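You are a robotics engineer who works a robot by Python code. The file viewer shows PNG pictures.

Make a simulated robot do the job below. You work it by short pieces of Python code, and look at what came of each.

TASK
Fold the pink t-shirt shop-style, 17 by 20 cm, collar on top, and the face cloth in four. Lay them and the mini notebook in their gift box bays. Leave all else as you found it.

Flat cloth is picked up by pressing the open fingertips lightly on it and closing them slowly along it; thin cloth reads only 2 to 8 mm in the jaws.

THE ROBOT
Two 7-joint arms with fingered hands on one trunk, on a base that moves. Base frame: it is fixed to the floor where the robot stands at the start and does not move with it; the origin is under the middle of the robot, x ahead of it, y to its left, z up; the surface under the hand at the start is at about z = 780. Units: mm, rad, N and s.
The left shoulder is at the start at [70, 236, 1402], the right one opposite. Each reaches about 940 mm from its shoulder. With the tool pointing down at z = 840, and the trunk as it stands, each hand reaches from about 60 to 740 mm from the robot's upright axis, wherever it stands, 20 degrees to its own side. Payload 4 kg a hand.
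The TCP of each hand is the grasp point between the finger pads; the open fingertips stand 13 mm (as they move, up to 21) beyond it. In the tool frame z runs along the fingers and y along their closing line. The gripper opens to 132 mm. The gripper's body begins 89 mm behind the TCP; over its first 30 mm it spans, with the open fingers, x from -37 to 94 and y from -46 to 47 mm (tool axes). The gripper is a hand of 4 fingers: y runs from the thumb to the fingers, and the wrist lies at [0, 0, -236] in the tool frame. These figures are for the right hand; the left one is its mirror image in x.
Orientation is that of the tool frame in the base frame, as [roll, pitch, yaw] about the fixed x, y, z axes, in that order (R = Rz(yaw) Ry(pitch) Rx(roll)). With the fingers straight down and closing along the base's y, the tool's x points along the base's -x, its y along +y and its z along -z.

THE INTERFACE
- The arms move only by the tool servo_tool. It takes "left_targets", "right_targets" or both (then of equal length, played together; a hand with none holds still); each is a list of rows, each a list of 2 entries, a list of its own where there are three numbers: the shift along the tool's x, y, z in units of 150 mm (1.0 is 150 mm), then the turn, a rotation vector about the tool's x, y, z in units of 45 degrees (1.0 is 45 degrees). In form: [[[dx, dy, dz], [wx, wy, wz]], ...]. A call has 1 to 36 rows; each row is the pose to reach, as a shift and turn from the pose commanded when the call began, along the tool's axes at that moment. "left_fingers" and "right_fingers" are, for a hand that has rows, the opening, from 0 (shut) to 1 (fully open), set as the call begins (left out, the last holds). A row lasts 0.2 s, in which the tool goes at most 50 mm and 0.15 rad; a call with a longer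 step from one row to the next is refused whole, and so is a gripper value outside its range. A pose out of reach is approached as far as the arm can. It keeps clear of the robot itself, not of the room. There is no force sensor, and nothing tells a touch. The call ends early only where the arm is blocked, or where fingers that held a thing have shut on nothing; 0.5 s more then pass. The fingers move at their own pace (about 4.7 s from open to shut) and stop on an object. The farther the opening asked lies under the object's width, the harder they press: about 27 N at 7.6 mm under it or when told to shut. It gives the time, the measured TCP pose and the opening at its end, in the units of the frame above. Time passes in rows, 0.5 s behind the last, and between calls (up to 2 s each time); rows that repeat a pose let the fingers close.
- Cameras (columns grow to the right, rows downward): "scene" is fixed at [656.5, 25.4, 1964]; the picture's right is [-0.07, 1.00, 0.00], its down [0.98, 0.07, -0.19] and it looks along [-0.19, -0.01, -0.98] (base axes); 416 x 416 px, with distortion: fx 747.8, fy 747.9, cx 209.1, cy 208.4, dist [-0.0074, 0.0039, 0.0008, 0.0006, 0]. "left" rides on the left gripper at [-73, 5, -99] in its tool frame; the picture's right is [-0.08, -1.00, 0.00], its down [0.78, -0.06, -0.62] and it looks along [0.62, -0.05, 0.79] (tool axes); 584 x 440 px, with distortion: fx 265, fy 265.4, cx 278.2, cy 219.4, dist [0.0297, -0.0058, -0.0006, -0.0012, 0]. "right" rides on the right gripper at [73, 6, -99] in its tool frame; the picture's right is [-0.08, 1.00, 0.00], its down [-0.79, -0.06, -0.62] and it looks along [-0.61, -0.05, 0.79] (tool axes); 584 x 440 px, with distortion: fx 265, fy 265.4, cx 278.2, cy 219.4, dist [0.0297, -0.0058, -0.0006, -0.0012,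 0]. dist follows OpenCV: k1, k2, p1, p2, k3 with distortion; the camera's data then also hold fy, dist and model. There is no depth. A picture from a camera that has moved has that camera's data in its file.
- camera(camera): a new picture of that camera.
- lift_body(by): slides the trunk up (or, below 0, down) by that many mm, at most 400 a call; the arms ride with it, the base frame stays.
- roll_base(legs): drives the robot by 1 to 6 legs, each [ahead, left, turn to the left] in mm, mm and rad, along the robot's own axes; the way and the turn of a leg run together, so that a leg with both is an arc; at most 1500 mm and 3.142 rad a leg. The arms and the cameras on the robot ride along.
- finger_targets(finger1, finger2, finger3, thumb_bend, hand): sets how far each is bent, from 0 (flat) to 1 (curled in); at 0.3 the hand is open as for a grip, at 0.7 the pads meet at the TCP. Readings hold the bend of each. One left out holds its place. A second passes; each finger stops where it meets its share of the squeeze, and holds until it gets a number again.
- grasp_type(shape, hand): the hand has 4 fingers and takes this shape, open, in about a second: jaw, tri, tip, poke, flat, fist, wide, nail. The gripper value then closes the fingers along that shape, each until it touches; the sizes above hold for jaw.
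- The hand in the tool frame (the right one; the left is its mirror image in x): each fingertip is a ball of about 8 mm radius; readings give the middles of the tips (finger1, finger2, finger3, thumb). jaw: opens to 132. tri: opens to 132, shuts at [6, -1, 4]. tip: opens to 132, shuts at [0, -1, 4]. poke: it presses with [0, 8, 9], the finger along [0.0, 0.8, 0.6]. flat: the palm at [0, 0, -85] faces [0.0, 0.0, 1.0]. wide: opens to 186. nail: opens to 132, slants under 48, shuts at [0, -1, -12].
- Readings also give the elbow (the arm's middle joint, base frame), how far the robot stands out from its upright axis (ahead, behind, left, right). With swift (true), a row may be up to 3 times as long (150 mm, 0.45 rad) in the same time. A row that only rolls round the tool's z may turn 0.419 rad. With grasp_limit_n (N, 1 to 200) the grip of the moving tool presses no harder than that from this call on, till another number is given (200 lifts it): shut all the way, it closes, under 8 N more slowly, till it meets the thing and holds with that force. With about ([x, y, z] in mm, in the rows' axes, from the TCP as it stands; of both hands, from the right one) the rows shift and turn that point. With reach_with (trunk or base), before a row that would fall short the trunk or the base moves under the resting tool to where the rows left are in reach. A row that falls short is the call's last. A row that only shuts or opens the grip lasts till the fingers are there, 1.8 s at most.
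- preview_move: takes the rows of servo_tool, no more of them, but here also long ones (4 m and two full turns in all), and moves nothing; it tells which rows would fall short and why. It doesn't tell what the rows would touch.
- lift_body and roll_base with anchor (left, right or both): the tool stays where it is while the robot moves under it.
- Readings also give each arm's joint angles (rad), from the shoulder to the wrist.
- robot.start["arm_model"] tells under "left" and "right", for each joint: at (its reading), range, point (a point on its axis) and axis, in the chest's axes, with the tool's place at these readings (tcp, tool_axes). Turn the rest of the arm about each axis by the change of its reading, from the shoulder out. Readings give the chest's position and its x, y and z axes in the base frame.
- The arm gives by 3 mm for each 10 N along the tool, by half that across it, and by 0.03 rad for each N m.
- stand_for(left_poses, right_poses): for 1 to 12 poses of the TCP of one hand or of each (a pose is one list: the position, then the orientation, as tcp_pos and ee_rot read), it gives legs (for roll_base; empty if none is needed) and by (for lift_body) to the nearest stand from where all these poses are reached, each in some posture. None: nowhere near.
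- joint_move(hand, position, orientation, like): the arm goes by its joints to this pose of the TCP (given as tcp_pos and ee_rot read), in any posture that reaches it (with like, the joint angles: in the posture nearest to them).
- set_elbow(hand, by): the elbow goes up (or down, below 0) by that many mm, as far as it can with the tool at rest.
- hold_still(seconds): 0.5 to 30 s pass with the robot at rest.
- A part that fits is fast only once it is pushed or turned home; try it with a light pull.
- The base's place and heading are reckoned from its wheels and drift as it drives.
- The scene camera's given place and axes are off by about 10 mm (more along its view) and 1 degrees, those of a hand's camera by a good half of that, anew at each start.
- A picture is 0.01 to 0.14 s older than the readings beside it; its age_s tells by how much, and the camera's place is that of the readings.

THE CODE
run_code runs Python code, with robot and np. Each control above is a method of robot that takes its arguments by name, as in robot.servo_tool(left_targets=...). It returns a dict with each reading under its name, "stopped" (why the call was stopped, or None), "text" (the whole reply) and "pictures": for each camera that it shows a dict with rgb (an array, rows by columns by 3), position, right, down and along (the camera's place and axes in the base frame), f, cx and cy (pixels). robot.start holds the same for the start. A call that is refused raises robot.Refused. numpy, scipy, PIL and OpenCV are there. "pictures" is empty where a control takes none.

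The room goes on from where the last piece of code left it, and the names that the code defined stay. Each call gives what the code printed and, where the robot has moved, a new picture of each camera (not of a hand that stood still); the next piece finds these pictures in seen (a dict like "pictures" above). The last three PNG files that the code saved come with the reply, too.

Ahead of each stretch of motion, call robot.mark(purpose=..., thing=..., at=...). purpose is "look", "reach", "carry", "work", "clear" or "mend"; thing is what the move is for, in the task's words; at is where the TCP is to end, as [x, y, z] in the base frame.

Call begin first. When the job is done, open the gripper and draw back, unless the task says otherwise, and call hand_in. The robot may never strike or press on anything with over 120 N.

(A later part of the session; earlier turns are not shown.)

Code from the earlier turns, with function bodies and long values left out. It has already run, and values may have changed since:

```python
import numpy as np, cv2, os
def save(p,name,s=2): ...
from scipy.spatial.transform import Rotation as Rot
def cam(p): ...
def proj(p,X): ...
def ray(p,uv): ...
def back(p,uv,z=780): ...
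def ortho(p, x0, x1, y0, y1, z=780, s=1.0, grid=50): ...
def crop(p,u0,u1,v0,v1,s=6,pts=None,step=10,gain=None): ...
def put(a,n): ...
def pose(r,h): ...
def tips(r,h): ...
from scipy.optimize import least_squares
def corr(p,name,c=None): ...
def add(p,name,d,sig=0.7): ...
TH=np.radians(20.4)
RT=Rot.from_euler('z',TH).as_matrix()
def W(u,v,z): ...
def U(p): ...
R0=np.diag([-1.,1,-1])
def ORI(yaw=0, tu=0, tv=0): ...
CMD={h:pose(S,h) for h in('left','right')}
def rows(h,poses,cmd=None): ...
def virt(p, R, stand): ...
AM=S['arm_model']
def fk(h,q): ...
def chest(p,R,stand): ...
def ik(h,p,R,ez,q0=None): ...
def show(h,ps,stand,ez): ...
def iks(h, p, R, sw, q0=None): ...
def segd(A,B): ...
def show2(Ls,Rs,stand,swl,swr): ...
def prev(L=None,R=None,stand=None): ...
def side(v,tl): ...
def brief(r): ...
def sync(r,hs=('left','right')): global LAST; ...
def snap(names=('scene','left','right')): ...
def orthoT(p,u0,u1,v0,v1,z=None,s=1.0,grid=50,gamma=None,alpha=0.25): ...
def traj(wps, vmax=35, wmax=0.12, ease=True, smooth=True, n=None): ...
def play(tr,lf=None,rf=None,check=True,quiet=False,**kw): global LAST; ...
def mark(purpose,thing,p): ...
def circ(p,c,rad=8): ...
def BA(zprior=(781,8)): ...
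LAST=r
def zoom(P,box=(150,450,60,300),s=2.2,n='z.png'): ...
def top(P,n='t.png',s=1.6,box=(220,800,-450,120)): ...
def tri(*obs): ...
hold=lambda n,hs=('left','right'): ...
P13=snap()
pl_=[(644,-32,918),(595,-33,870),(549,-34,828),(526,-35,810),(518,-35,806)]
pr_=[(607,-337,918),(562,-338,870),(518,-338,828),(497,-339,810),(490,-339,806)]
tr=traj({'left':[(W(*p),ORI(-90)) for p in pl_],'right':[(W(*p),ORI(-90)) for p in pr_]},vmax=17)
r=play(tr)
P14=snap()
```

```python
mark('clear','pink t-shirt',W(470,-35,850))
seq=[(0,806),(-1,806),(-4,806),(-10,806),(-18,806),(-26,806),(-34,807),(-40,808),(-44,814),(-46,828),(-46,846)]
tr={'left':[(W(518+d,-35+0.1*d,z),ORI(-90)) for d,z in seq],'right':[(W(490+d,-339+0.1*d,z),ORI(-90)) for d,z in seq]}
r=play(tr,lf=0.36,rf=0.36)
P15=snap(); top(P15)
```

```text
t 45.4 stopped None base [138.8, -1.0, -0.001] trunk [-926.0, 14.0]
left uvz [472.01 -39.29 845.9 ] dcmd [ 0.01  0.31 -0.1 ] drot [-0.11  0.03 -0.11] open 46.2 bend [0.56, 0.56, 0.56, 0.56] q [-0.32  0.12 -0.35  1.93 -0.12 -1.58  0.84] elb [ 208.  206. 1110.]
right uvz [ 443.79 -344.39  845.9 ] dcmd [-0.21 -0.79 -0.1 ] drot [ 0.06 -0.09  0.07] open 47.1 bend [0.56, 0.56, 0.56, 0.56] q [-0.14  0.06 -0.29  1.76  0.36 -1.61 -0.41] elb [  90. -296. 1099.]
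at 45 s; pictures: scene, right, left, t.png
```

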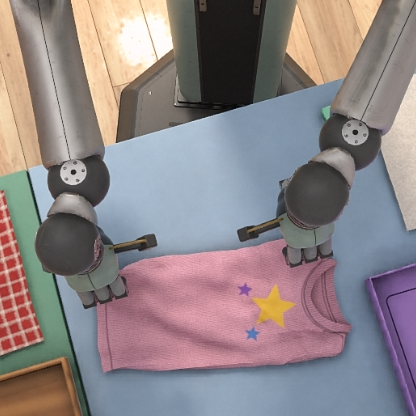

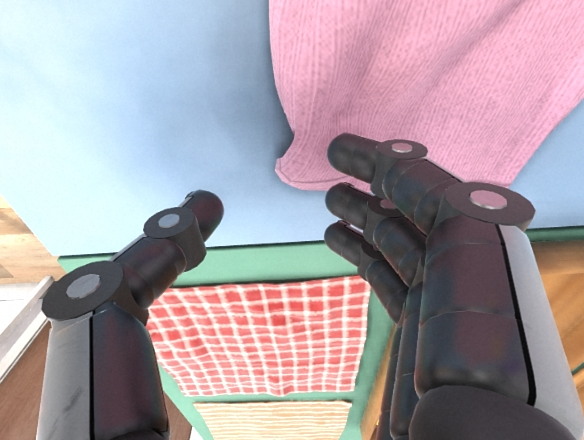

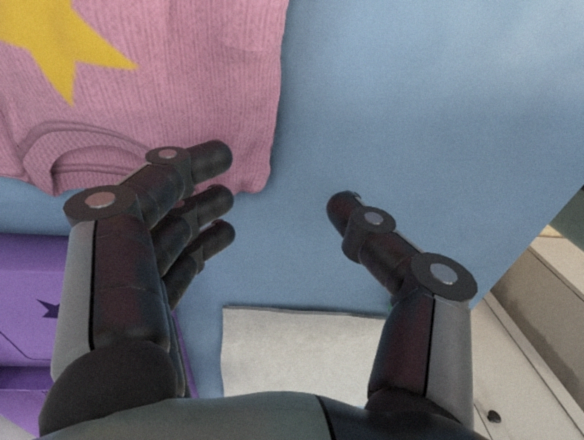

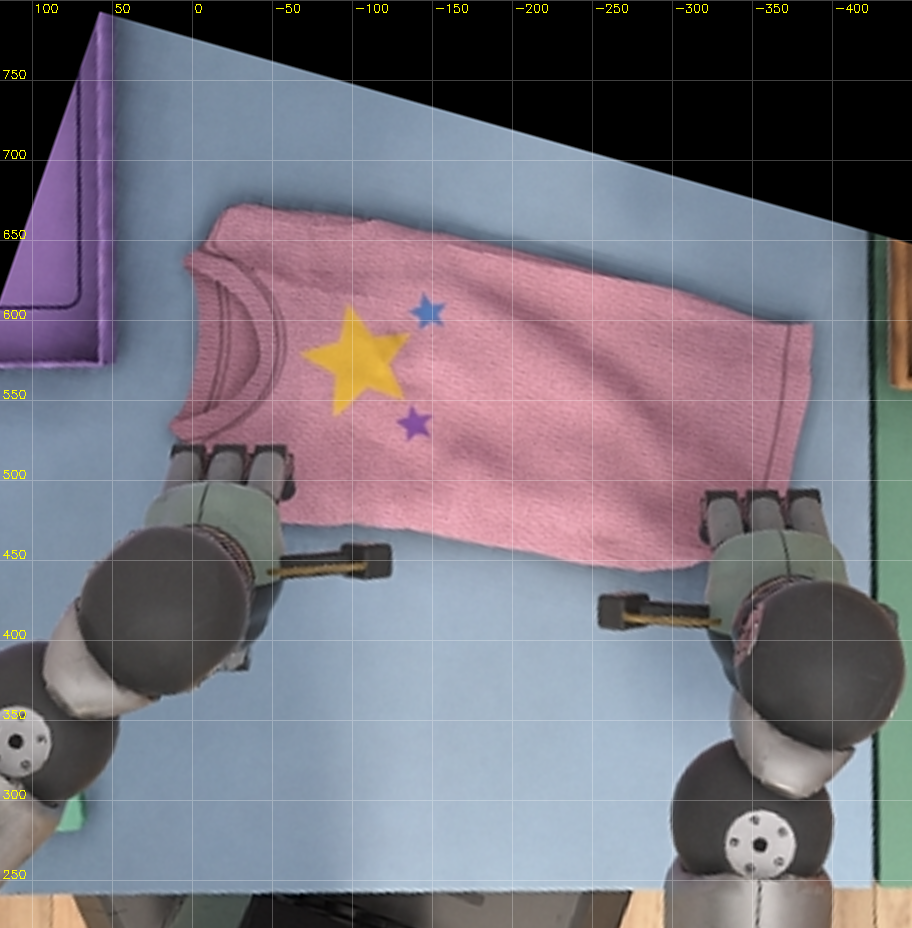

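```python
def pair(c,al,z,d=70,tR=(0,0),tL=(0,0)):
    n=np.array([np.cos(np.radians(al)),np.sin(np.radians(al))]); c=np.array(c,float)
    return (W(*(c-d*n),z),ORI(-180+al,*tL)),(W(*(c+d*n),z),ORI(-180+al,*tR))
def pv(seq,stand=None):
    return prev([a for a,b in seq],[b for a,b in seq],stand)
import io,contextlib
for al in(-9,-20,-30):
    c=(570,-185)
    pre=((W(470,-70,880),ORI(-135)),(W(620,-330,880),ORI(-135)))
    seq=[pre,pair(c,al,850),pair(c,al,797),pair((590,-90),al,900),pair((620,0),al,1000,tR=(15,-10),tL=(0,-10))]
    print(al); pv(seq)
print(U(ORI(180,15,0)[:,2]))
for st in[(150,-20,15,45),(170,0,15,45),(170,30,25,45),(170,60,15,45),(150,60,30,45),(170,30,15,0)]:
    pre=((W(550,200,900),ORI(-135)),(W(650,-50,900),ORI(-135)))
    seq=[pre,pair((620,130),0,900),pair((690,272),0,1020,tR=(25,-15),tL=(15,-15)),pair((690,180),0,900,tR=(20,-10),tL=(15,-10)),pair((690,95),0,812,tR=(15,0),tL=(15,0))]
    print(st); pv(seq,(st[0],st[1],st[2],st[3]-45))
```

```text
-9
["right hand would fall short: row 2, 4, 5 (row 2: the arm would meet the robot's body; short by 37.0 mm and 0.262 rad; another posture of the arm reaches the last pose; wi"]
-20
["right hand would fall short: row 2, 4, 5 (row 2: the arm would meet the robot's body; short by 26.0 mm and 0.227 rad; another posture of the arm reaches the last pose; wi"]
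-30
["right hand would fall short: row 2, 4, 5 (row 2: the arm would meet the robot's body; short by 25.0 mm and 0.279 rad; another posture of the arm reaches the last pose; wi"]
[ 0.    0.26 -0.97]
(150, -20, 15, 45)
["right hand would fall short: row 2 (row 2: the arm would meet the robot's body; short by 31.0 mm and 0.122 rad; another posture of the arm reaches the last pose; with rea"]
(170, 0, 15, 45)
["left hand would fall short: row 2, 4, 5 (row 2: the arm would meet the robot's body; short by 7.0 mm and 0.07 rad; another posture of the arm reaches the last pose; with ", "right hand would fall short: row 2 (row 2: the arm would meet the robot's body; short by 12.0 mm and 0.052 rad; another posture of the arm reaches the last pose; with rea"]
(170, 30, 25, 45)
['left hand would fall short: row 4, 5 (row 4: the arm would meet the other arm; short by 63.0 mm and 0.052 rad; no clear posture reaches the last pose from here; it does w', "right hand would fall short: row 3, 4 (row 3: the arm would meet the robot's body; short by 102.0 mm and 0.314 rad; another posture of the arm reaches the last pose; with"]
(170, 60, 15, 45)
['left hand would fall short: row 4, 5 (row 4: the arm would meet the other arm; short by 51.0 mm and 0.035 rad; the last pose is in reach with the trunk moved by -350.0 mm', "right hand would fall short: row 3, 4 (row 3: the arm would meet the robot's body; short by 161.0 mm and 0.489 rad; another posture of the arm reaches the last pose; with"]
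(150, 60, 30, 45)
["left hand would fall short: row 1, 2, 3, 5 (row 1: the arm would meet the robot's body; short by 20.0 mm and 0.14 rad; no clear posture reaches the last pose from here; i", "right hand would fall short: row 3 (row 3: the arm would meet the robot's body; short by 61.0 mm and 0.192 rad; another posture of the arm reaches the last pose; with rea"]
(170, 30, 15, 0)
['left hand would fall short: row 4, 5 (row 4: the arm would meet the other arm; short by 50.0 mm and 0.035 rad; the last pose is in reach with the trunk moved by -100.0 mm', "right hand would fall short: row 3, 4 (row 3: the arm would meet the robot's body; short by 187.0 mm and 0.576 rad; another posture of the arm reaches the last pose; with"]
at 45 s; pictures: scene
```

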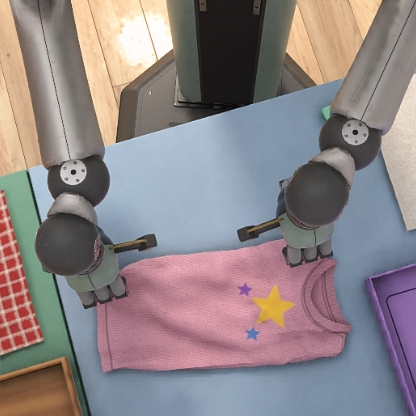

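```python
import re,time
def oracle(seq):
    # seq: list of (leftpose,rightpose,stand or None)
    L=[virt(*a,st) if st else a for a,b,st in seq]; R=[virt(*b,st) if st else b for a,b,st in seq]
    r=robot.preview_move(left_targets=rows('left',L),right_targets=rows('right',R))
    ls=[l for l in r['text'].split('\n') if 'fall short' in l]
    sc=0
    for l in ls:
        rws=re.search(r'row ([\d, ]+)\(',l).group(1).split(','); m=re.search(r'short by ([\d.]+) mm and ([\d.]+)',l)
        sc+=len(rws)*20+float(m.group(1))+100*float(m.group(2))
    return sc,[l[:130] for l in ls]
def pairB(c,al,z,d=70,tR=(0,0),tL=(0,0)):
    n=np.array([np.cos(np.radians(al)),np.sin(np.radians(al))]); c=np.array(c,float)
    return (W(*(c+d*n),z),ORI(al,*tL)),(W(*(c-d*n),z),ORI(al,*tR))
t0=time.time()
print('A pick-up (right far)')
for al in(-9,-25):
  for c in[(570,-185),(610,-200),(540,-200)]:
    pre=((W(470,-70,850),ORI(-135,0,-10)),(W(620,-330,850),ORI(-135,0,-10)),None)
    seq=[pre,(*pair(c,al,825,tR=(5,-5)),None),(*pair(c,al,797),None),(*pair(c,al,830,tR=(8,-8),tL=(0,-8)),None),(*pair((c[0]+20,c[1]+60),al,900,tR=(20,-15),tL=(0,-15)),None),(*pair((c[0]+30,c[1]+100),al,1000,tR=(30,-20),tL=(0,-20)),None)]
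    print(al,c,oracle(seq))
print('B pick-up (left far)')
for al in(-9,0,15):
  for c in[(570,-185),(540,-200)]:
    pre=((W(600,-70,850),ORI(-45,0,-10)),(W(470,-300,850),ORI(-45,0,-10)),None)
    seq=[pre,(*pairB(c,al,825,tL=(-5,-5)),None),(*pairB(c,al,797),None),(*pairB(c,al,830,tL=(-8,-5),tR=(5,-8)),None),(*pairB((c[0]+20,c[1]+60),al,900,tL=(-20,-10),tR=(10,-15)),None),(*pairB((c[0]+30,c[1]+100),al,1000,tL=(-25,-15),tR=(20,-20)),None)]
    print(al,c,oracle(seq))
print(time.time()-t0)
```

```text
A pick-up (right far)
-9 (570, -185) (106.9, ["right hand would fall short: row 2, 6 (row 2: the arm would meet the robot's body; short by 39.0 mm and 0.279 rad; another posture"])
-9 (610, -200) (86.2, ["right hand would fall short: row 2, 3 (row 2: the arm would meet the robot's body; short by 27.0 mm and 0.192 rad; another posture"])
-9 (540, -200) (103.2, ['left hand would fall short: row 2, 3 (row 2: the arm would meet the other arm; short by 7.0 mm and 0.052 rad; another posture of t', "right hand would fall short: row 2 (row 2: the arm would meet the robot's body; short by 17.0 mm and 0.14 rad; another posture of "])
-25 (570, -185) (104.2, ["right hand would fall short: row 2, 6 (row 2: the arm would meet the robot's body; short by 31.0 mm and 0.332 rad; another posture"])
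-25 (610, -200) (93.9, ["right hand would fall short: row 2, 6 (row 2: the arm would meet the robot's body; short by 26.0 mm and 0.279 rad; another posture"])
-25 (540, -200) (66.0, ["right hand would fall short: row 2, 6 (row 2: the arm would meet the robot's body; short by 12.0 mm and 0.14 rad; another posture "])
B pick-up (left far)
-9 (570, -185) (128.2, ["left hand would fall short: row 6 (row 6: the arm would meet the robot's body; short by 96.0 mm and 0.122 rad; another posture of "])
-9 (540, -200) (113.5, ["left hand would fall short: row 6 (row 6: the arm would meet the robot's body; short by 83.0 mm and 0.105 rad; another posture of "])
0 (570, -185) (140.2, ["left hand would fall short: row 6 (row 6: the arm would meet the robot's body; short by 108.0 mm and 0.122 rad; another posture of"])
0 (540, -200) (128.2, ["left hand would fall short: row 6 (row 6: the arm would meet the robot's body; short by 96.0 mm and 0.122 rad; another posture of "])
15 (570, -185) (55.5, ["left hand would fall short: row 5, 6 (row 5: the arm would meet the robot's body; short by 12.0 mm and 0.035 rad; another posture "])
15 (540, -200) (51.7, ["left hand would fall short: row 5, 6 (row 5: the arm would meet the robot's body; short by 10.0 mm and 0.017 rad; another posture "])
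4.2911601066589355
at 45 s; pictures: scene
```

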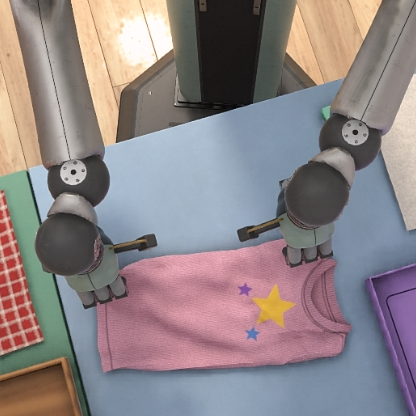

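```python
def pinkmask(rgb):
    f=rgb.astype(float); return ((f[...,0]>f[...,2]*1.08)&(f[...,0]>f[...,1]*1.12)&(f[...,2]>f[...,1]*0.98)&(f[...,0]>90))|((f[...,0]>150)&(f[...,2]<f[...,1]*0.6)&(f[...,1]>f[...,0]*0.72))
def outline(P,z=788,box=(380,800,-420,45),name='scene',al=-9):
    im=orthoT(corr(P[name],name),*box,z=z,s=2,grid=0); m=pinkmask(im).astype(np.uint8)
    m=cv2.morphologyEx(m,cv2.MORPH_OPEN,np.ones((5,5)))
    cs,_=cv2.findContours(m,cv2.RETR_EXTERNAL,cv2.CHAIN_APPROX_NONE); c=max(cs,key=cv2.contourArea)[:,0]
    return np.c_[box[1]-c[:,1]/2,box[3]-c[:,0]/2]
o=outline(P15); al=np.radians(-9); nn=np.array([np.cos(al),np.sin(al)]); aa=np.array([-np.sin(al),np.cos(al)])
N=o@nn; A=o@aa
print('collar centre',np.array([585,9])@nn,np.array([585,9])@aa,'star',np.array([574,-103])@nn)
for a in range(100,-310,-20):
    k=abs(A-a)<1
    if k.any(): print(a,N[k].min().round(),N[k].max().round(),(N[k].max()-N[k].min()).round())
put(np.hstack([orthoT(corr(P15['left'],'left'),420,680,-130,40,z=788,s=3,grid=20),orthoT(corr(P15['right'],'right'),390,650,-410,-250,z=788,s=3,grid=20,gamma=1.6)]),'a.png')
```

```text
collar centre 576.3897690627936 100.40335711389129 star 583.0458574007529
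100 623.0 634.0 11.0
80 517.0 666.0 149.0
60 520.0 669.0 150.0
40 523.0 670.0 147.0
20 478.0 671.0 192.0
0 480.0 671.0 192.0
-20 483.0 671.0 188.0
-40 485.0 669.0 185.0
-60 486.0 669.0 183.0
-80 485.0 668.0 183.0
-100 484.0 667.0 183.0
-120 484.0 665.0 181.0
-140 484.0 663.0 179.0
-160 482.0 661.0 179.0
-180 482.0 660.0 178.0
-200 483.0 658.0 176.0
-220 486.0 655.0 169.0
-240 493.0 651.0 157.0
-260 537.0 648.0 110.0
-280 545.0 649.0 104.0
at 45 s; pictures: a.png
```

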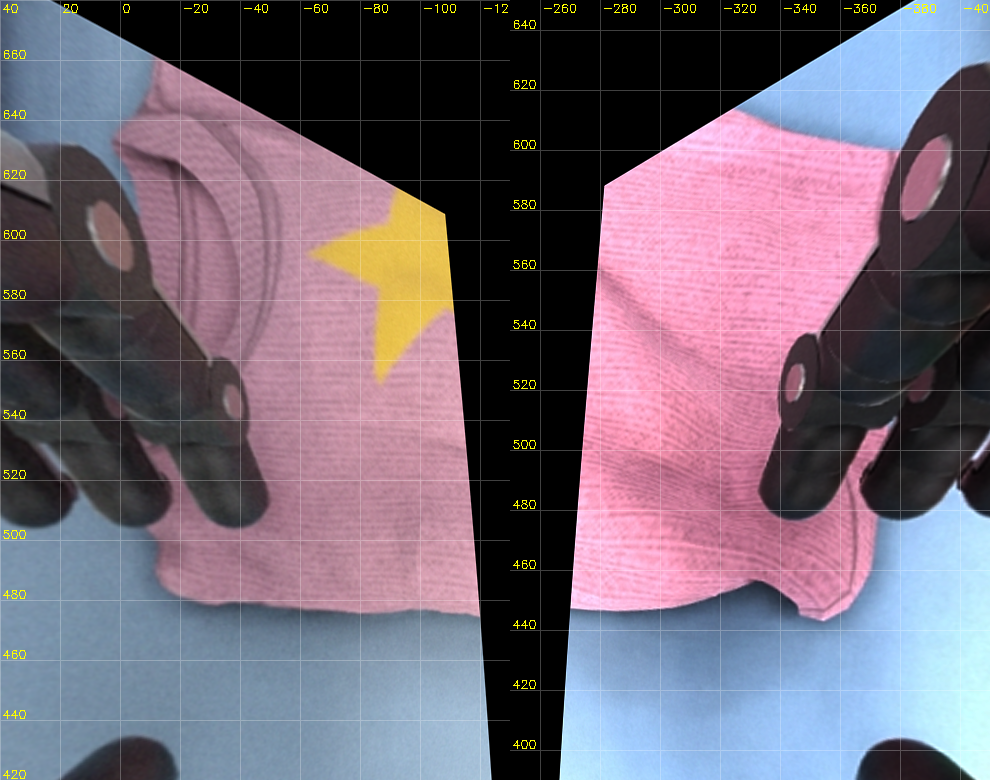

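```python
put(crop(P15['scene'],220,370,230,380,6,step=10),'a.png'); put(crop(P15['left'],0,300,0,220,4,step=20),'b.png')
print('y0',tri((P15['scene'],'scene',(296,303)),(P15['left'],'left',(72,106))))
print('y1',tri((P15['scene'],'scene',(275,283.5)),(P15['left'],'left',(138,67))))
print('cf',tri((P15['scene'],'scene',(351,328)),(P15['left'],'left',(54,195))))
```

```text
y0 (array([579.53, -69.91, 809.83]), np.float64(0.1))
y1 (array([541.74, -91.52, 811.57]), np.float64(1.0))
cf (array([639.08,   5.56, 781.38]), np.float64(1.1))
at 45 s; pictures: a.png, b.png
```

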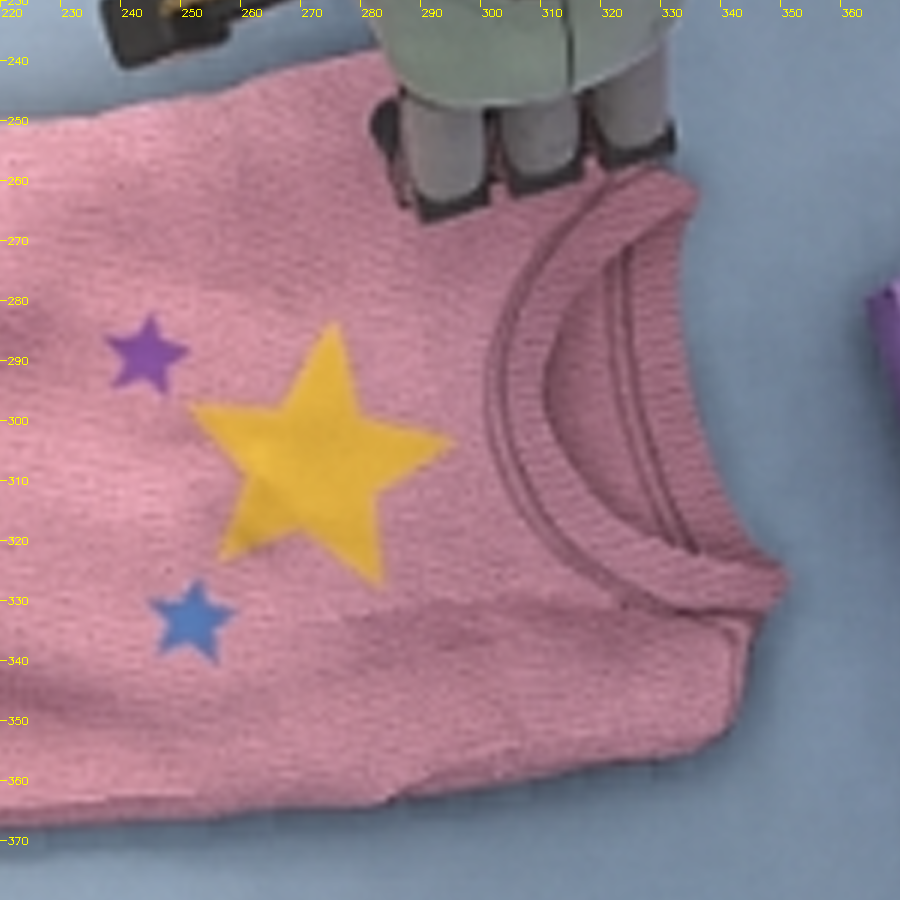

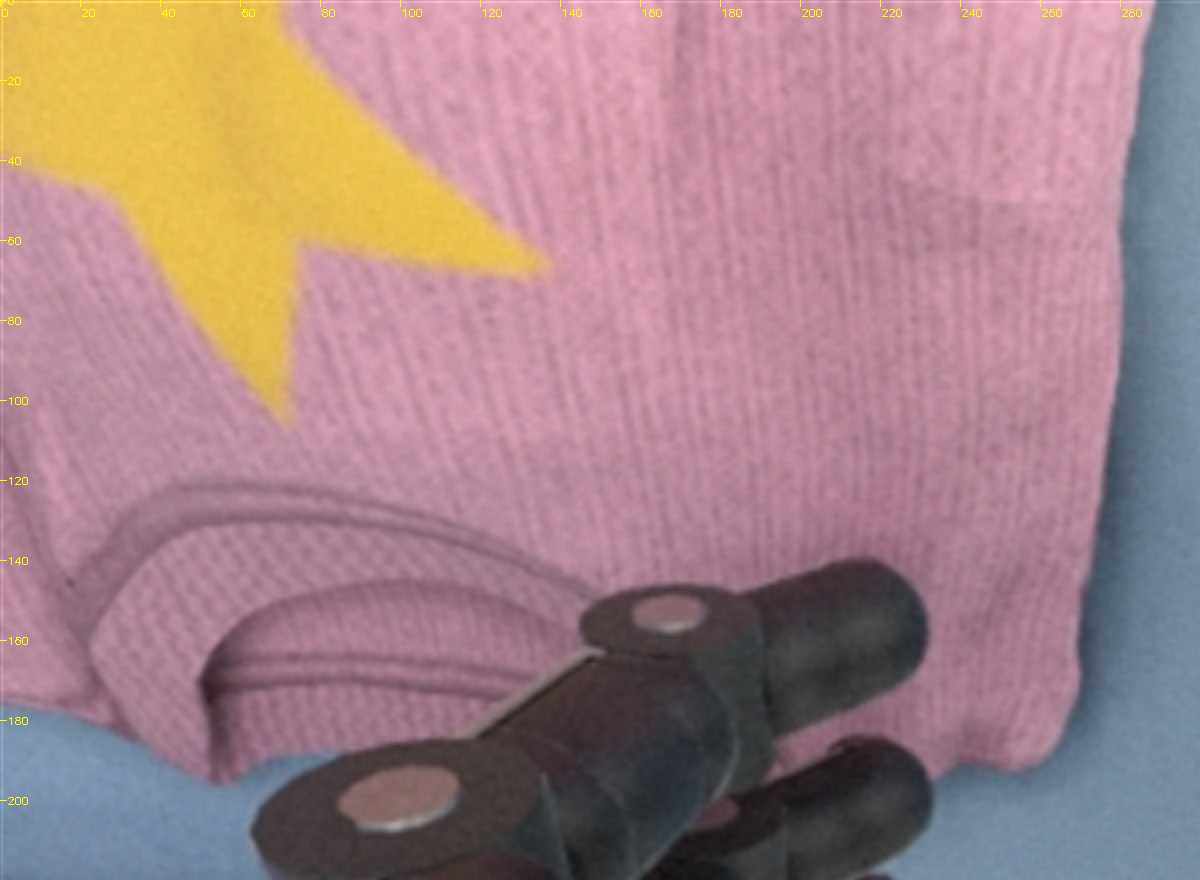

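```python
def stand_now(r=None):
    r=r or LAST; x,y,hd=r['robot x, y, heading']; b=U([x,y,0]); return (b[0],b[1],np.degrees(hd-TH),r['chest position'][2]-1402)
def ikb(h,p,R,sw,q0=None,w=0.3):
    rg=np.array(AM[h]['range']); sh=np.array(AM[h]['point'][1]); wr=p-236*R[:,2]; n=(wr-sh)/np.linalg.norm(wr-sh)
    dn=np.array([0,0,-1.])+n*n[2]; dn/=np.linalg.norm(dn); out=np.cross(n,dn)*(1 if h=='left' else -1)
    def swv(q):
        e=fk(h,q)[2][3]-sh; return np.degrees(np.arctan2(e@out,e@dn))
    def f(q):
        t,Q,pts,_=fk(h,q); e=pts[3]-sh
        return np.r_[p-t,200*Rot.from_matrix(R@Q.T).as_rotvec(),w*(np.degrees(np.arctan2(e@out,e@dn))-sw)]
    q0=np.array(LAST[h+'_joint angles']) if q0 is None else q0
    s=least_squares(f,np.clip(q0,rg[:,0]+.01,rg[:,1]-.01),bounds=(rg[:,0],rg[:,1]),max_nfev=60); t,Q,pts,_=fk(h,s.x)
    return s.x,np.linalg.norm(s.fun[:6]),pts,t,swv(s.x)
def show3(seq,swl,swr,ql=None,qr=None):
    qs={'left':ql,'right':qr}; out=[]
    for a,b,st in seq:
        st=st or stand_now(); o=[]; g=[]
        for h,(p,R),sw in(('left',a,swl),('right',b,swr)):
            q,e,pts,t,s=ikb(h,*chest(p,R,st),sw,qs[h]); qs[h]=q
            o.append('%s e%.0f sw%.0f q%s elb%s'%(h[0],e,s,q,pts[3].round())); g.append((pts[3],pts[5],t))
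        d=min(segd(g[0][i:i+2],g[1][j:j+2]) for i in(0,1) for j in(0,1))
        print(' | '.join(o),'| d %.0f'%d); out.append(dict(qs))
    return out
print(stand_now(),LAST['chest position'])
c=(553.5,-184); al=-9; D=72.5; st2=(150,-20,15,45)
seq=[(*pair(c,al,850,D,tR=(6,0),tL=(0,-10)),None),(*pair(c,al,797,D,tL=(0,-10)),None),(*pair((c[0]+8,c[1]+50),al,880,D,tR=(15,-8),tL=(0,-15)),None),(*pair((c[0]+15,c[1]+100),al,1000,D,tR=(30,-15),tL=(0,-20)),None),
(*pair((690,272),0,1030,D,tR=(25,-15),tL=(15,-15)),st2),(*pair((690,180),0,900,D,tR=(20,-10),tL=(15,-10)),st2),(*pair((690,95),0,815,D,tR=(12,0),tL=(12,-10)),st2)]
QS=show3(seq,35,40,np.array([0.2,0.3,-0.5,1.6,-0.5,-1.2,-0.5]),np.array([0.6,0.2,-0.6,1.0,0.7,-1.2,1.5]))
```

```text
(np.float64(129.74616809415272), np.float64(-49.319082157759844), np.float64(-20.457295779513082), 45.09999999999991) [136.7, -0.7, 1447.1]
l e1 sw32 q[ 0.33  0.14 -0.91  1.51 -1.47 -1.39  0.97] elb[ 197.  258. -322.] | r e1 sw34 q[ 0.62 -0.1  -0.59  0.82 -1.12 -1.16  3.  ] elb[ 287. -184. -264.] | d 118
l e0 sw35 q[ 0.31  0.21 -1.05  1.45 -0.87 -1.3   0.51] elb[ 188.  282. -323.] | r e0 sw40 q[ 0.63 -0.14 -0.75  0.65 -0.79 -1.1   2.81] elb[ 287. -166. -260.] | d 116
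l e0 sw32 q[ 0.3   0.29 -1.41  1.77  1.47 -1.66 -1.44] elb[ 173.  304. -324.] | r e1 sw23 q[ 0.49 -0.08 -0.53  1.07 -1.11 -1.11  3.  ] elb[ 253. -191. -290.] | d 139
l e0 sw35 q[ 0.19  0.57 -1.11  2.3   0.29 -1.84 -0.5 ] elb[ 139.  400. -298.] | r e8 sw-12 q[ 0.34 -0.36 -0.05  1.35 -1.47 -1.32  3.  ] elb[ 204. -112. -295.] | d 144
l e0 sw35 q[ 0.41  0.4  -0.85  1.91  0.73 -1.88 -1.73] elb[ 216.  348. -294.] | r e1 sw13 q[ 0.67 -0.22 -0.39  1.07 -0.69 -1.2   3.  ] elb[ 299. -149. -243.] | d 135
l e0 sw24 q[ 0.35  0.14 -0.98  1.51  0.8  -1.64 -1.7 ] elb[ 201.  258. -320.] | r e1 sw25 q[ 0.63 -0.05 -0.47  0.9  -0.73 -0.99  3.  ] elb[ 293. -203. -262.] | d 118
l e0 sw35 q[ 0.45  0.04 -0.98  1.17 -0.62 -1.35 -0.29] elb[ 235.  224. -304.] | r e0 sw40 q[ 0.75 -0.07 -0.35  0.42 -0.64 -0.94  2.71] elb[ 325. -200. -230.] | d 132
at 45 s; pictures: none, as the robot has not moved
```

```python
def pairC(c,al,z,d=72.5,tR=(0,0),tL=(0,0),dz=0):
    n=np.array([np.cos(np.radians(al)),np.sin(np.radians(al))]); c=np.array(c,float)
    return (W(*(c-d*n),z),ORI(-180+al,*tL)),(W(*(c+d*n),z+dz),ORI(al,*tR))
pre=((W(460,-90,850),ORI(-140,0,-10)),(W(590,-300,850),ORI(-50,0,-10)),None)
for tl in(0,10,15):
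  for trv in(0,5):
    seq=[pre,(*pairC(c,al,830,D,tR=(6,trv),tL=(0,-tl)),None),(*pairC(c,al,797,D,tR=(0,trv),tL=(0,-tl)),None)]
    print(tl,trv,oracle(seq))
seq=[(*pairC(c,al,850,D,tR=(6,0),tL=(0,-10)),None),(*pairC(c,al,797,D,tL=(0,-10)),None),(*pairC((c[0]+8,c[1]+50),al,880,D,tR=(15,-5),tL=(0,-15)),None),(*pairC((c[0]+15,c[1]+100),al,1000,D,tR=(30,-10),tL=(0,-20)),None),
(*pairC((690,272),0,1030,D,tR=(25,-10),tL=(15,-20)),st2),(*pairC((690,180),0,900,D,tR=(20,-5),tL=(15,-15)),st2),(*pairC((690,95),0,815,D,tR=(12,0),tL=(12,-10)),st2)]
QS=show3(seq,30,50,np.array([0.2,0.3,-0.5,1.6,-0.5,-1.2,-0.5]),np.array([0.6,0.2,-0.6,1.0,-0.7,-1.2,0]))
print(oracle([pre]+seq))
```

```text
0 0 (31.2, ['left hand would fall short: row 2 (row 2: the arm would meet the other arm; short by 6.0 mm and 0.052 rad; another posture of the '])
0 5 (0, [])
10 0 (0, [])
10 5 (0, [])
15 0 (0, [])
15 5 (0, [])
l e0 sw29 q[ 0.3   0.12 -0.86  1.51 -1.47 -1.42  0.94] elb[ 190.  254. -325.] | r e0 sw50 q[ 0.72 -0.06 -0.81  0.78 -1.2  -0.96  0.06] elb[ 310. -192. -244.] | d 131
l e0 sw30 q[ 0.25  0.21 -0.99  1.47 -0.75 -1.34  0.35] elb[ 170.  281. -329.] | r e0 sw50 q[ 0.69 -0.14 -0.85  0.6  -0.87 -1.01 -0.22] elb[ 298. -164. -249.] | d 122
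l e0 sw30 q[ 0.26  0.31 -1.35  1.79  1.3  -1.63 -1.33] elb[ 159.  311. -327.] | r e0 sw50 q[ 0.71 -0.01 -0.9   0.97 -1.21 -0.78  0.21] elb[ 309. -209. -248.] | d 145
l e0 sw30 q[ 0.11  0.53 -0.99  2.3   0.13 -1.84 -0.45] elb[ 117.  389. -308.] | r e0 sw50 q[ 0.77  0.09 -0.89  1.31 -1.33 -0.53  0.51] elb[ 323. -244. -234.] | d 144
l e0 sw30 q[ 0.28  0.38 -0.71  1.99  0.44 -1.76 -1.54] elb[ 180.  345. -310.] | r e0 sw50 q[ 0.97 -0.1  -0.75  0.84 -1.06 -0.8   0.47] elb[ 362. -181. -175.] | d 143
l e0 sw30 q[ 0.36  0.17 -0.7   1.53 -1.01 -1.55 -0.16] elb[ 209.  275. -315.] | r e0 sw50 q[ 0.82 -0.02 -0.69  0.68 -0.94 -0.75  0.17] elb[ 337. -209. -216.] | d 144
l e0 sw30 q[ 0.41  0.04 -0.95  1.2  -0.44 -1.38 -0.48] elb[ 221.  224. -312.] | r e0 sw50 q[ 0.78 -0.07 -0.4   0.38 -0.68 -0.89 -0.37] elb[ 331. -200. -223.] | d 135
(32.7, ['right hand would fall short: row 8 (row 8: the arm is stretched; short by 11.0 mm and 0.017 rad; the last pose is in reach with th'])
at 45 s; pictures: scene
```

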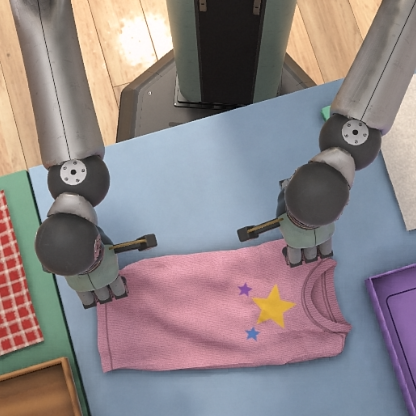

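```python
def ORP(al,flip,tu=0,tv=0):
    return RT@Rot.from_euler('z',al,degrees=True).as_matrix()@Rot.from_rotvec(np.radians([tu,tv,0])).as_matrix()@Rot.from_euler('z',flip,degrees=True).as_matrix()@R0
def pairC(c,al,z,d=72.5,tR=(0,0),tL=(0,0),dz=0):
    n=np.array([np.cos(np.radians(al)),np.sin(np.radians(al))]); c=np.array(c,float)
    return (W(*(c-d*n),z),ORP(al,-180,*tL)),(W(*(c+d*n),z+dz),ORP(al,0,*tR))
def two(seq): return {'left':[s[0] for s in seq],'right':[s[1] for s in seq]}
c=(553.5,-184); al=-9
g=pairC(c,al,832,D,tR=(3,0),tL=(-1.5,-9))
mark('reach','pink t-shirt',g[1][0])
tr=traj(two([((W(462,-100,850),ORI(-140,0,-10)),(W(580,-290,850),ORI(-50,0,-8))),g]),vmax=32,wmax=0.125)
r=play(tr,lf=0.47,rf=0.47)
if r: P16=snap(); top(P16)
```

```text
t 49.5 stopped None base [138.8, -1.0, -0.001] trunk [-926.0, 14.0]
left uvz [ 482.22 -172.19  832.5 ] dcmd [0.33 0.47 0.5 ] drot [-0.1  -0.21 -0.19] open 61.4 bend [0.51, 0.51, 0.52, 0.52] q [ 0.13  0.19 -0.81  1.63 -0.77 -1.42  0.21] elb [ 350.  167. 1108.]
right uvz [ 625.04 -194.68  832.3 ] dcmd [-0.07  0.66  0.3 ] drot [-0.13 -0.15  0.21] open 60.8 bend [0.52, 0.52, 0.51, 0.52] q [ 0.41 -0.16 -0.45  1.   -0.56 -1.4  -0.74] elb [ 287. -285. 1147.]
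at 50 s; pictures: scene, right, left, t.png
```

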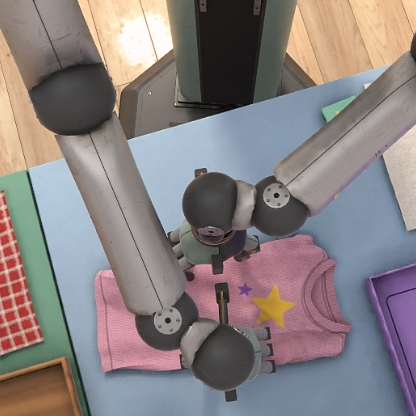

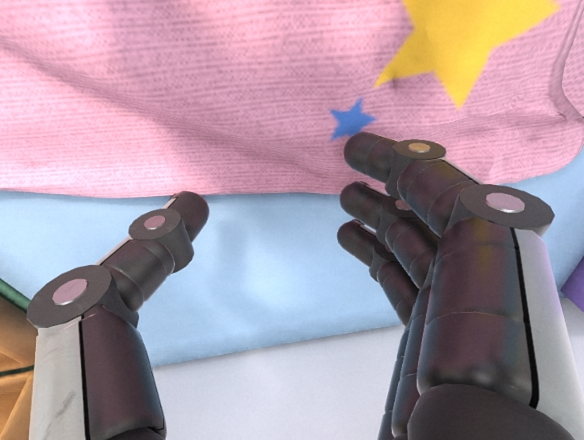

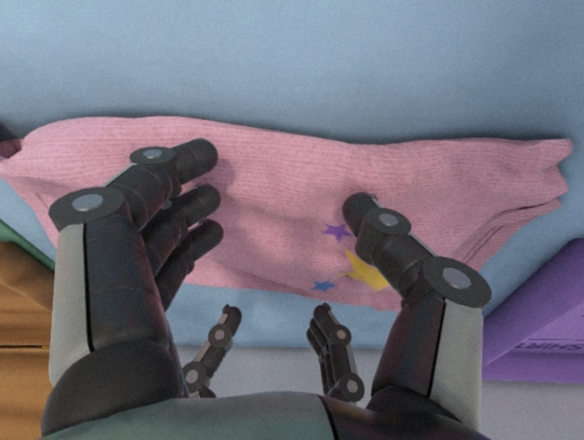

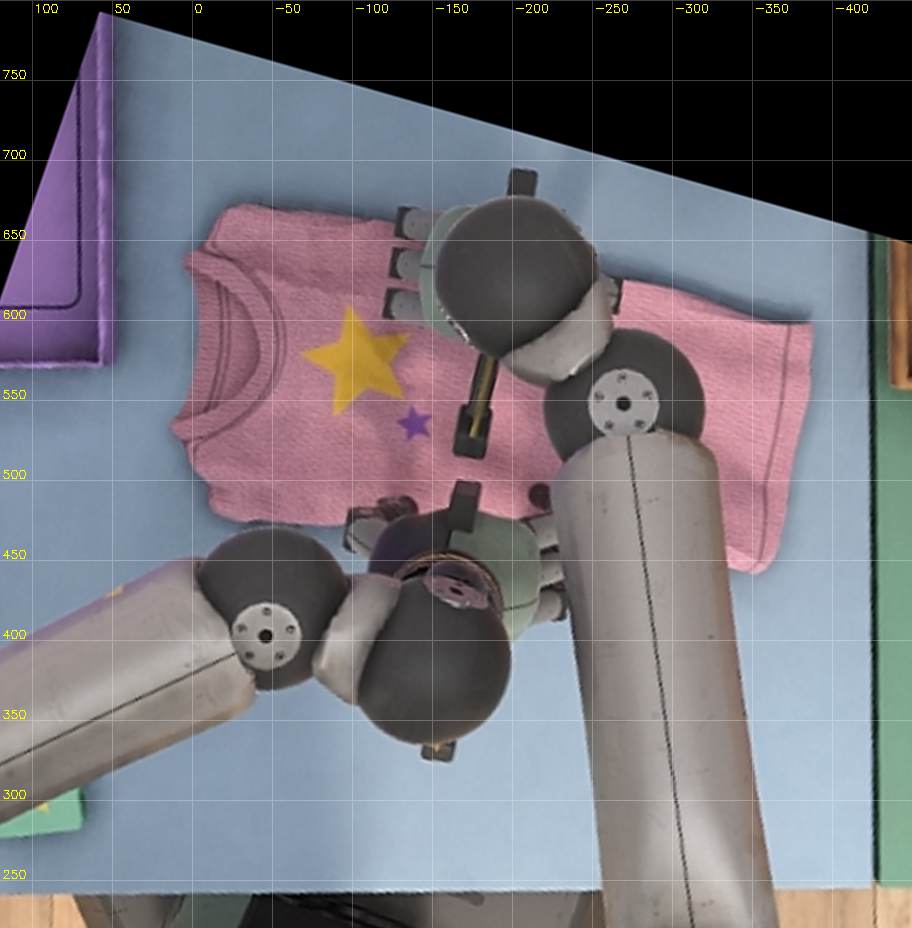

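```python
for z in(785,792,800):
    print(z,'near',(U(back(corr(P16['left'],'left'),[(200,120),(280,135),(355,144)],z))[:,:2]@nn).round(),'far',(U(back(corr(P16['right'],'right'),[(160,195),(275,194),(340,194)],z))[:,:2]@nn).round())
print('tcp n',U(CMD['left'][0])[:2]@nn,U(CMD['right'][0])[:2]@nn)
print(tri((P16['left'],'left',(323,286)),(P16['right'],'right',(351,118))), tri((P16['scene'],'scene',(251.5,333.5)),(P16['right'],'right',(351,118))), tri((P16['scene'],'scene',(244,289)),(P16['left'],'left',(337,230))))
```

```text
785 near [485. 489. 491.] far [662. 668. 673.]
792 near [481. 485. 487.] far [658. 664. 668.]
800 near [477. 481. 482.] far [653. 659. 663.]
tcp n 502.96943808681107 647.9694380868111
(array([ 601.11, -148.57,  806.85]), np.float64(2.0)) (array([ 604.73, -148.43,  796.67]), np.float64(0.3)) (array([ 535.75, -139.44,  799.57]), np.float64(1.0))
at 50 s; pictures: none, as the robot has not moved
```

```python
c=(552.3,-183.8); D=71
g=pairC(c,al,795.5,D,tR=(1.5,0),tL=(-1.5,-8))
mark('reach','pink t-shirt',g[1][0])
r=play(traj(two([g]),vmax=10))
if r: P17=snap(); print(r['left_fingertips'],r['right_fingertips'])
```

```text
t 51.1 stopped None base [138.8, -1.0, -0.001] trunk [-926.0, 14.0]
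left uvz [ 482.73 -172.27  798.  ] dcmd [0.55 0.42 2.5 ] drot [-0.14 -0.06 -0.12] open 62.0 bend [0.51, 0.51, 0.51, 0.51] q [ 0.19  0.21 -0.9   1.51 -0.69 -1.31  0.21] elb [ 369.  167. 1113.]
right uvz [ 622.01 -194.51  796.9 ] dcmd [-0.42  0.39  1.4 ] drot [-0.12 -0.16  0.21] open 61.1 bend [0.51, 0.51, 0.51, 0.52] q [ 0.46 -0.16 -0.55  0.85 -0.48 -1.27 -0.75] elb [ 298. -288. 1155.]
[[-22.6, 39.7, 4.7], [0.5, 38.4, 4.8], [23.4, 39.0, 5.2], [0.8, -40.8, 4.3]] [[22.3, 38.2, 5.1], [-0.1, 38.9, 5.4], [-23.3, 39.0, 4.6], [-0.6, -40.1, 3.8]]
at 51 s; pictures: scene, right, left
```

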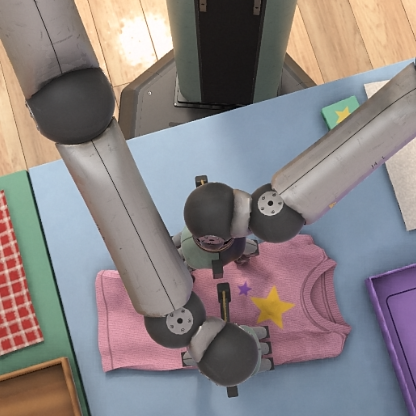

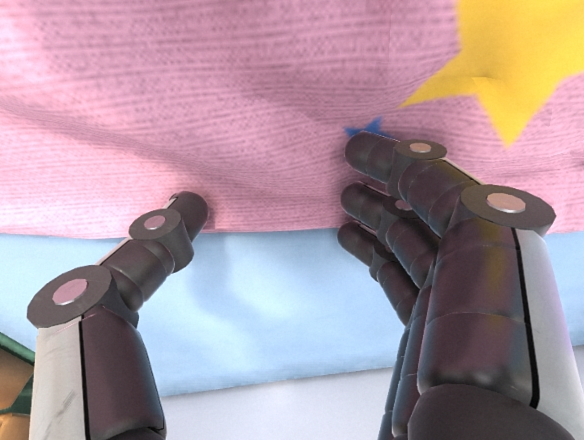

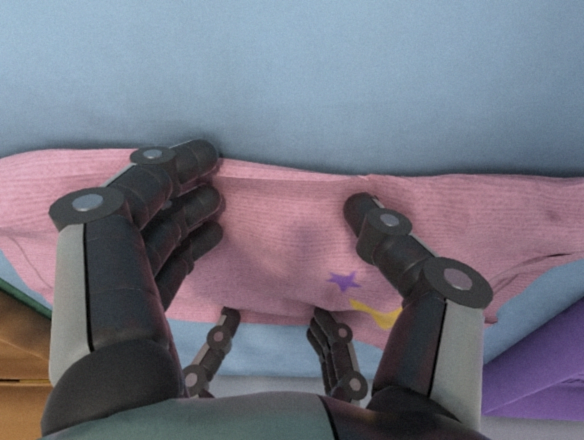

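```python
gl=pairC(c,al,795,D,tL=(-1.5,-6))[0]; gr=pairC(c,al,794.3,D,tR=(1.5,0))[1]
r=play({'left':[gl]*12,'right':[gr]*12},lf=0,rf=0,grasp_limit_n=12)
if r: P18=snap(); print(r['left_fingertips'],r['right_fingertips']); zoom(P18)
```

```text
t 53.9 stopped None base [138.8, -1.0, -0.001] trunk [-926.0, 14.0]
left uvz [ 482.74 -171.95  797.8 ] dcmd [0.56 0.74 2.8 ] drot [ 0.16 -0.33  0.  ] open 8.1 bend [0.73, 0.72, 0.72, 0.61] q [ 0.17  0.18 -0.84  1.49 -0.74 -1.33  0.2 ] elb [ 362.  159. 1110.]
right uvz [ 623.02 -193.51  797.7 ] dcmd [0.6 1.4 3.4] drot [ 0.09 -0.3   0.21] open 0.0 bend [0.66, 0.67, 0.72, 0.7] q [ 0.46 -0.16 -0.55  0.84 -0.48 -1.27 -0.75] elb [ 299. -288. 1155.]
[[-23.0, 1.6, 5.3], [0.7, 2.7, 6.5], [23.4, 2.7, 6.5], [0.4, -24.0, 4.5]] [[23.4, 12.2, 6.3], [0.1, 12.3, 7.0], [-23.0, 1.6, 6.3], [0.1, -9.0, 5.0]]
at 54 s; pictures: scene, right, left, z.png
```

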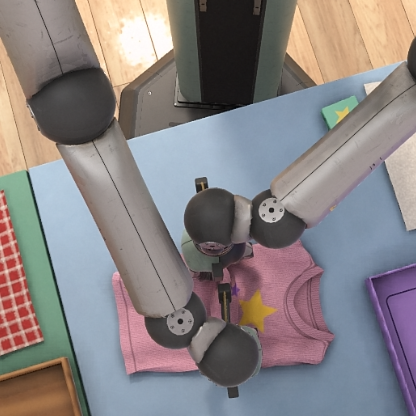

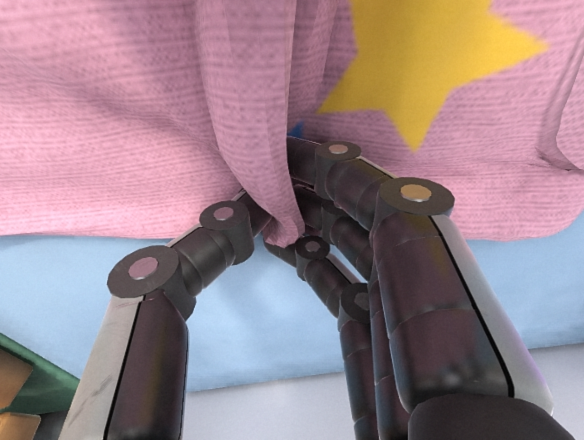

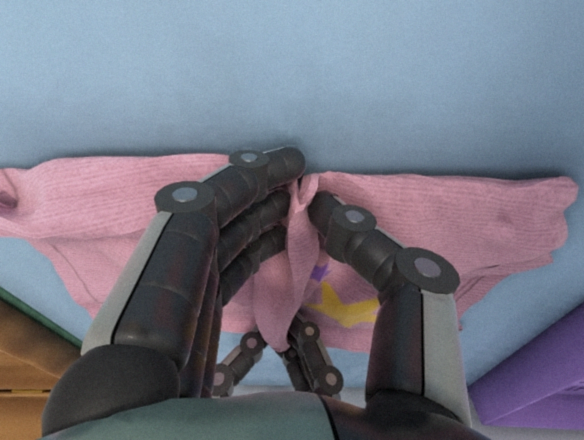

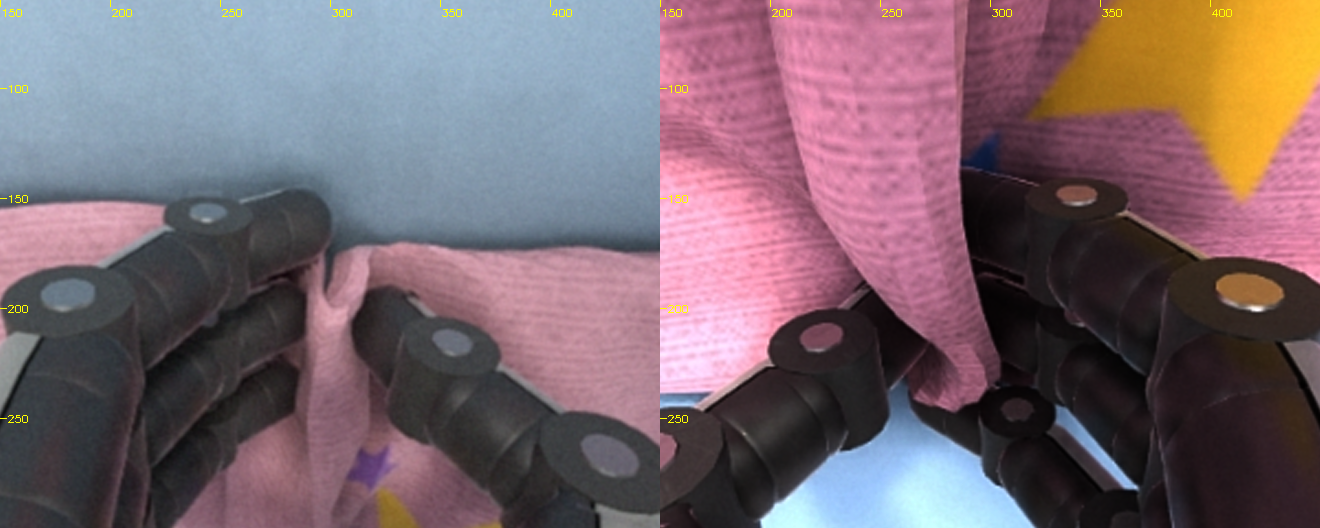

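```python
g1=pairC((c[0]+2,c[1]+8),al,825,D,tR=(5,0),tL=(0,-8)); g2=pairC((c[0]+8,c[1]+50),al,890,D,tR=(15,-4),tL=(0,-12))
mark('work','pink t-shirt',g2[1][0])
r=play(traj(two([g1,g2]),vmax=18))
if r: P19=snap(); print(r['left_fingertips'],r['right_fingertips']); top(P19)
```

```text
t 57.4 stopped None base [138.8, -1.0, -0.001] trunk [-926.0, 14.0]
left uvz [ 490.63 -121.76  890.4 ] dcmd [0.46 0.94 0.4 ] drot [-0.31  0.07 -0.18] open 4.7 bend [0.76, 0.72, 0.74, 0.63] q [-0.07  0.17 -0.55  1.9  -0.91 -1.61  0.1 ] elb [ 292.  188. 1101.]
right uvz [ 629.75 -144.15  890.2 ] dcmd [-0.68  0.75  0.2 ] drot [-0.06 -0.16  0.15] open 0.0 bend [0.71, 0.66, 0.76, 0.7] q [ 0.44 -0.15 -0.39  1.11 -1.15 -1.27 -0.2 ] elb [ 293. -291. 1151.]
[[-23.4, -6.8, 1.8], [-0.2, 1.8, 4.7], [23.2, -1.9, 4.7], [0.9, -18.3, 1.1]] [[23.0, 7.6, 4.0], [0.1, 14.0, 7.4], [-22.8, -6.3, 2.5], [-0.1, -5.0, 3.2]]
at 58 s; pictures: scene, right, left, t.png
```

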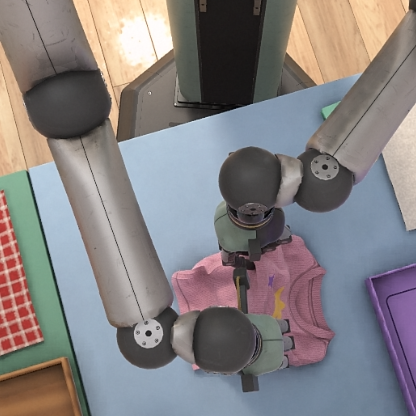

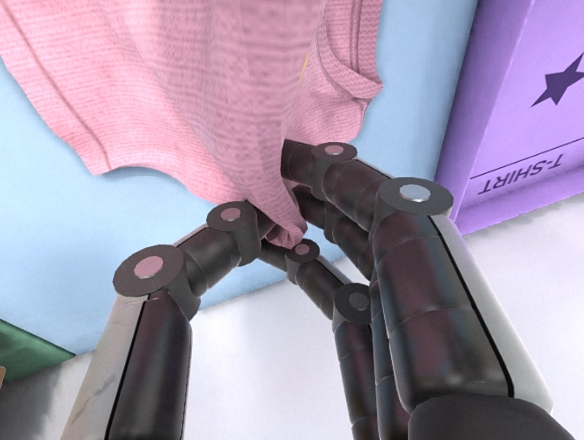

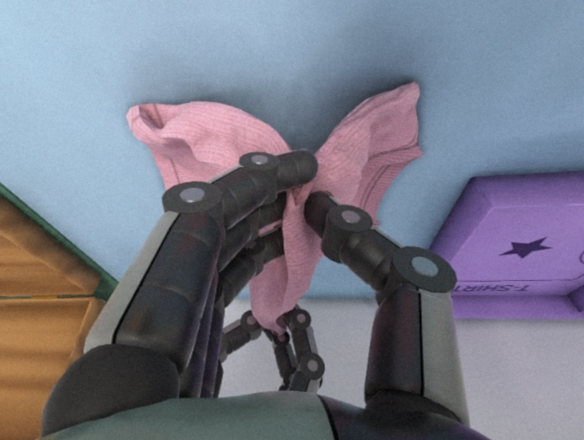

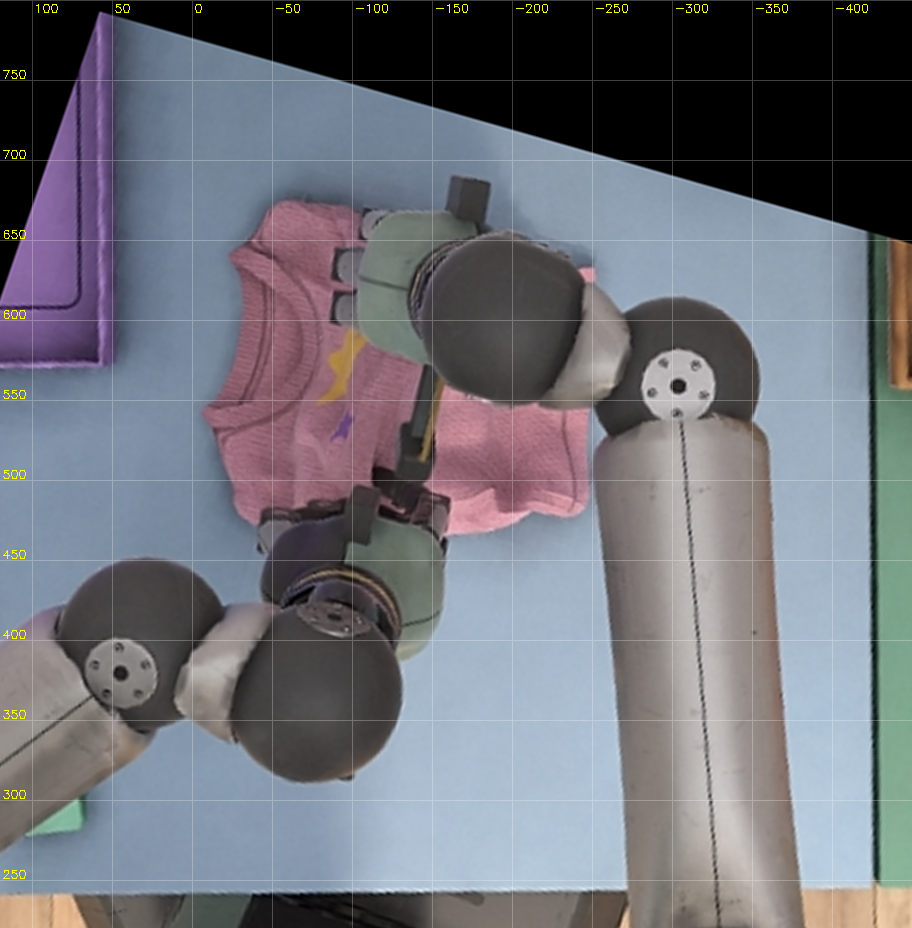

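```python
g1=pairC((c[0]+14,c[1]+85),al,955,D,tR=(23,-6),tL=(0,-14)); g2=pairC((c[0]+20,c[1]+105),al,1025,D,tR=(28,-8),tL=(0,-16))
mark('work','pink t-shirt',g2[1][0])
r=play(traj(two([g1,g2]),vmax=22))
if r: P20=snap(); print(r['left_fingertips'],r['right_fingertips']); top(P20)
```

```text
t 60.2 stopped None base [138.8, -1.0, -0.001] trunk [-926.0, 14.0]
left uvz [ 502.69  -66.39 1025.3 ] dcmd [0.51 1.31 0.3 ] drot [ 0.05  0.18 -0.22] open 4.7 bend [0.76, 0.72, 0.74, 0.63] q [-0.3  -0.14 -0.2   2.35 -0.88 -1.94 -0.44] elb [ 188.  121. 1110.]
right uvz [ 640.79  -89.79 1024.7 ] dcmd [-1.64  0.11 -0.3 ] drot [-0.26  0.17  0.04] open 0.0 bend [0.71, 0.66, 0.76, 0.7] q [ 0.74  0.03 -0.79  1.39 -1.47 -0.72  0.58] elb [ 348. -369. 1205.]
[[-23.4, -6.8, 1.8], [-0.2, 1.8, 4.7], [23.2, -1.9, 4.7], [0.9, -18.3, 1.1]] [[22.6, 5.7, 4.5], [0.1, 14.0, 7.4], [-22.8, -6.3, 2.5], [-0.1, -5.0, 3.2]]
at 61 s; pictures: scene, right, left, t.png
```

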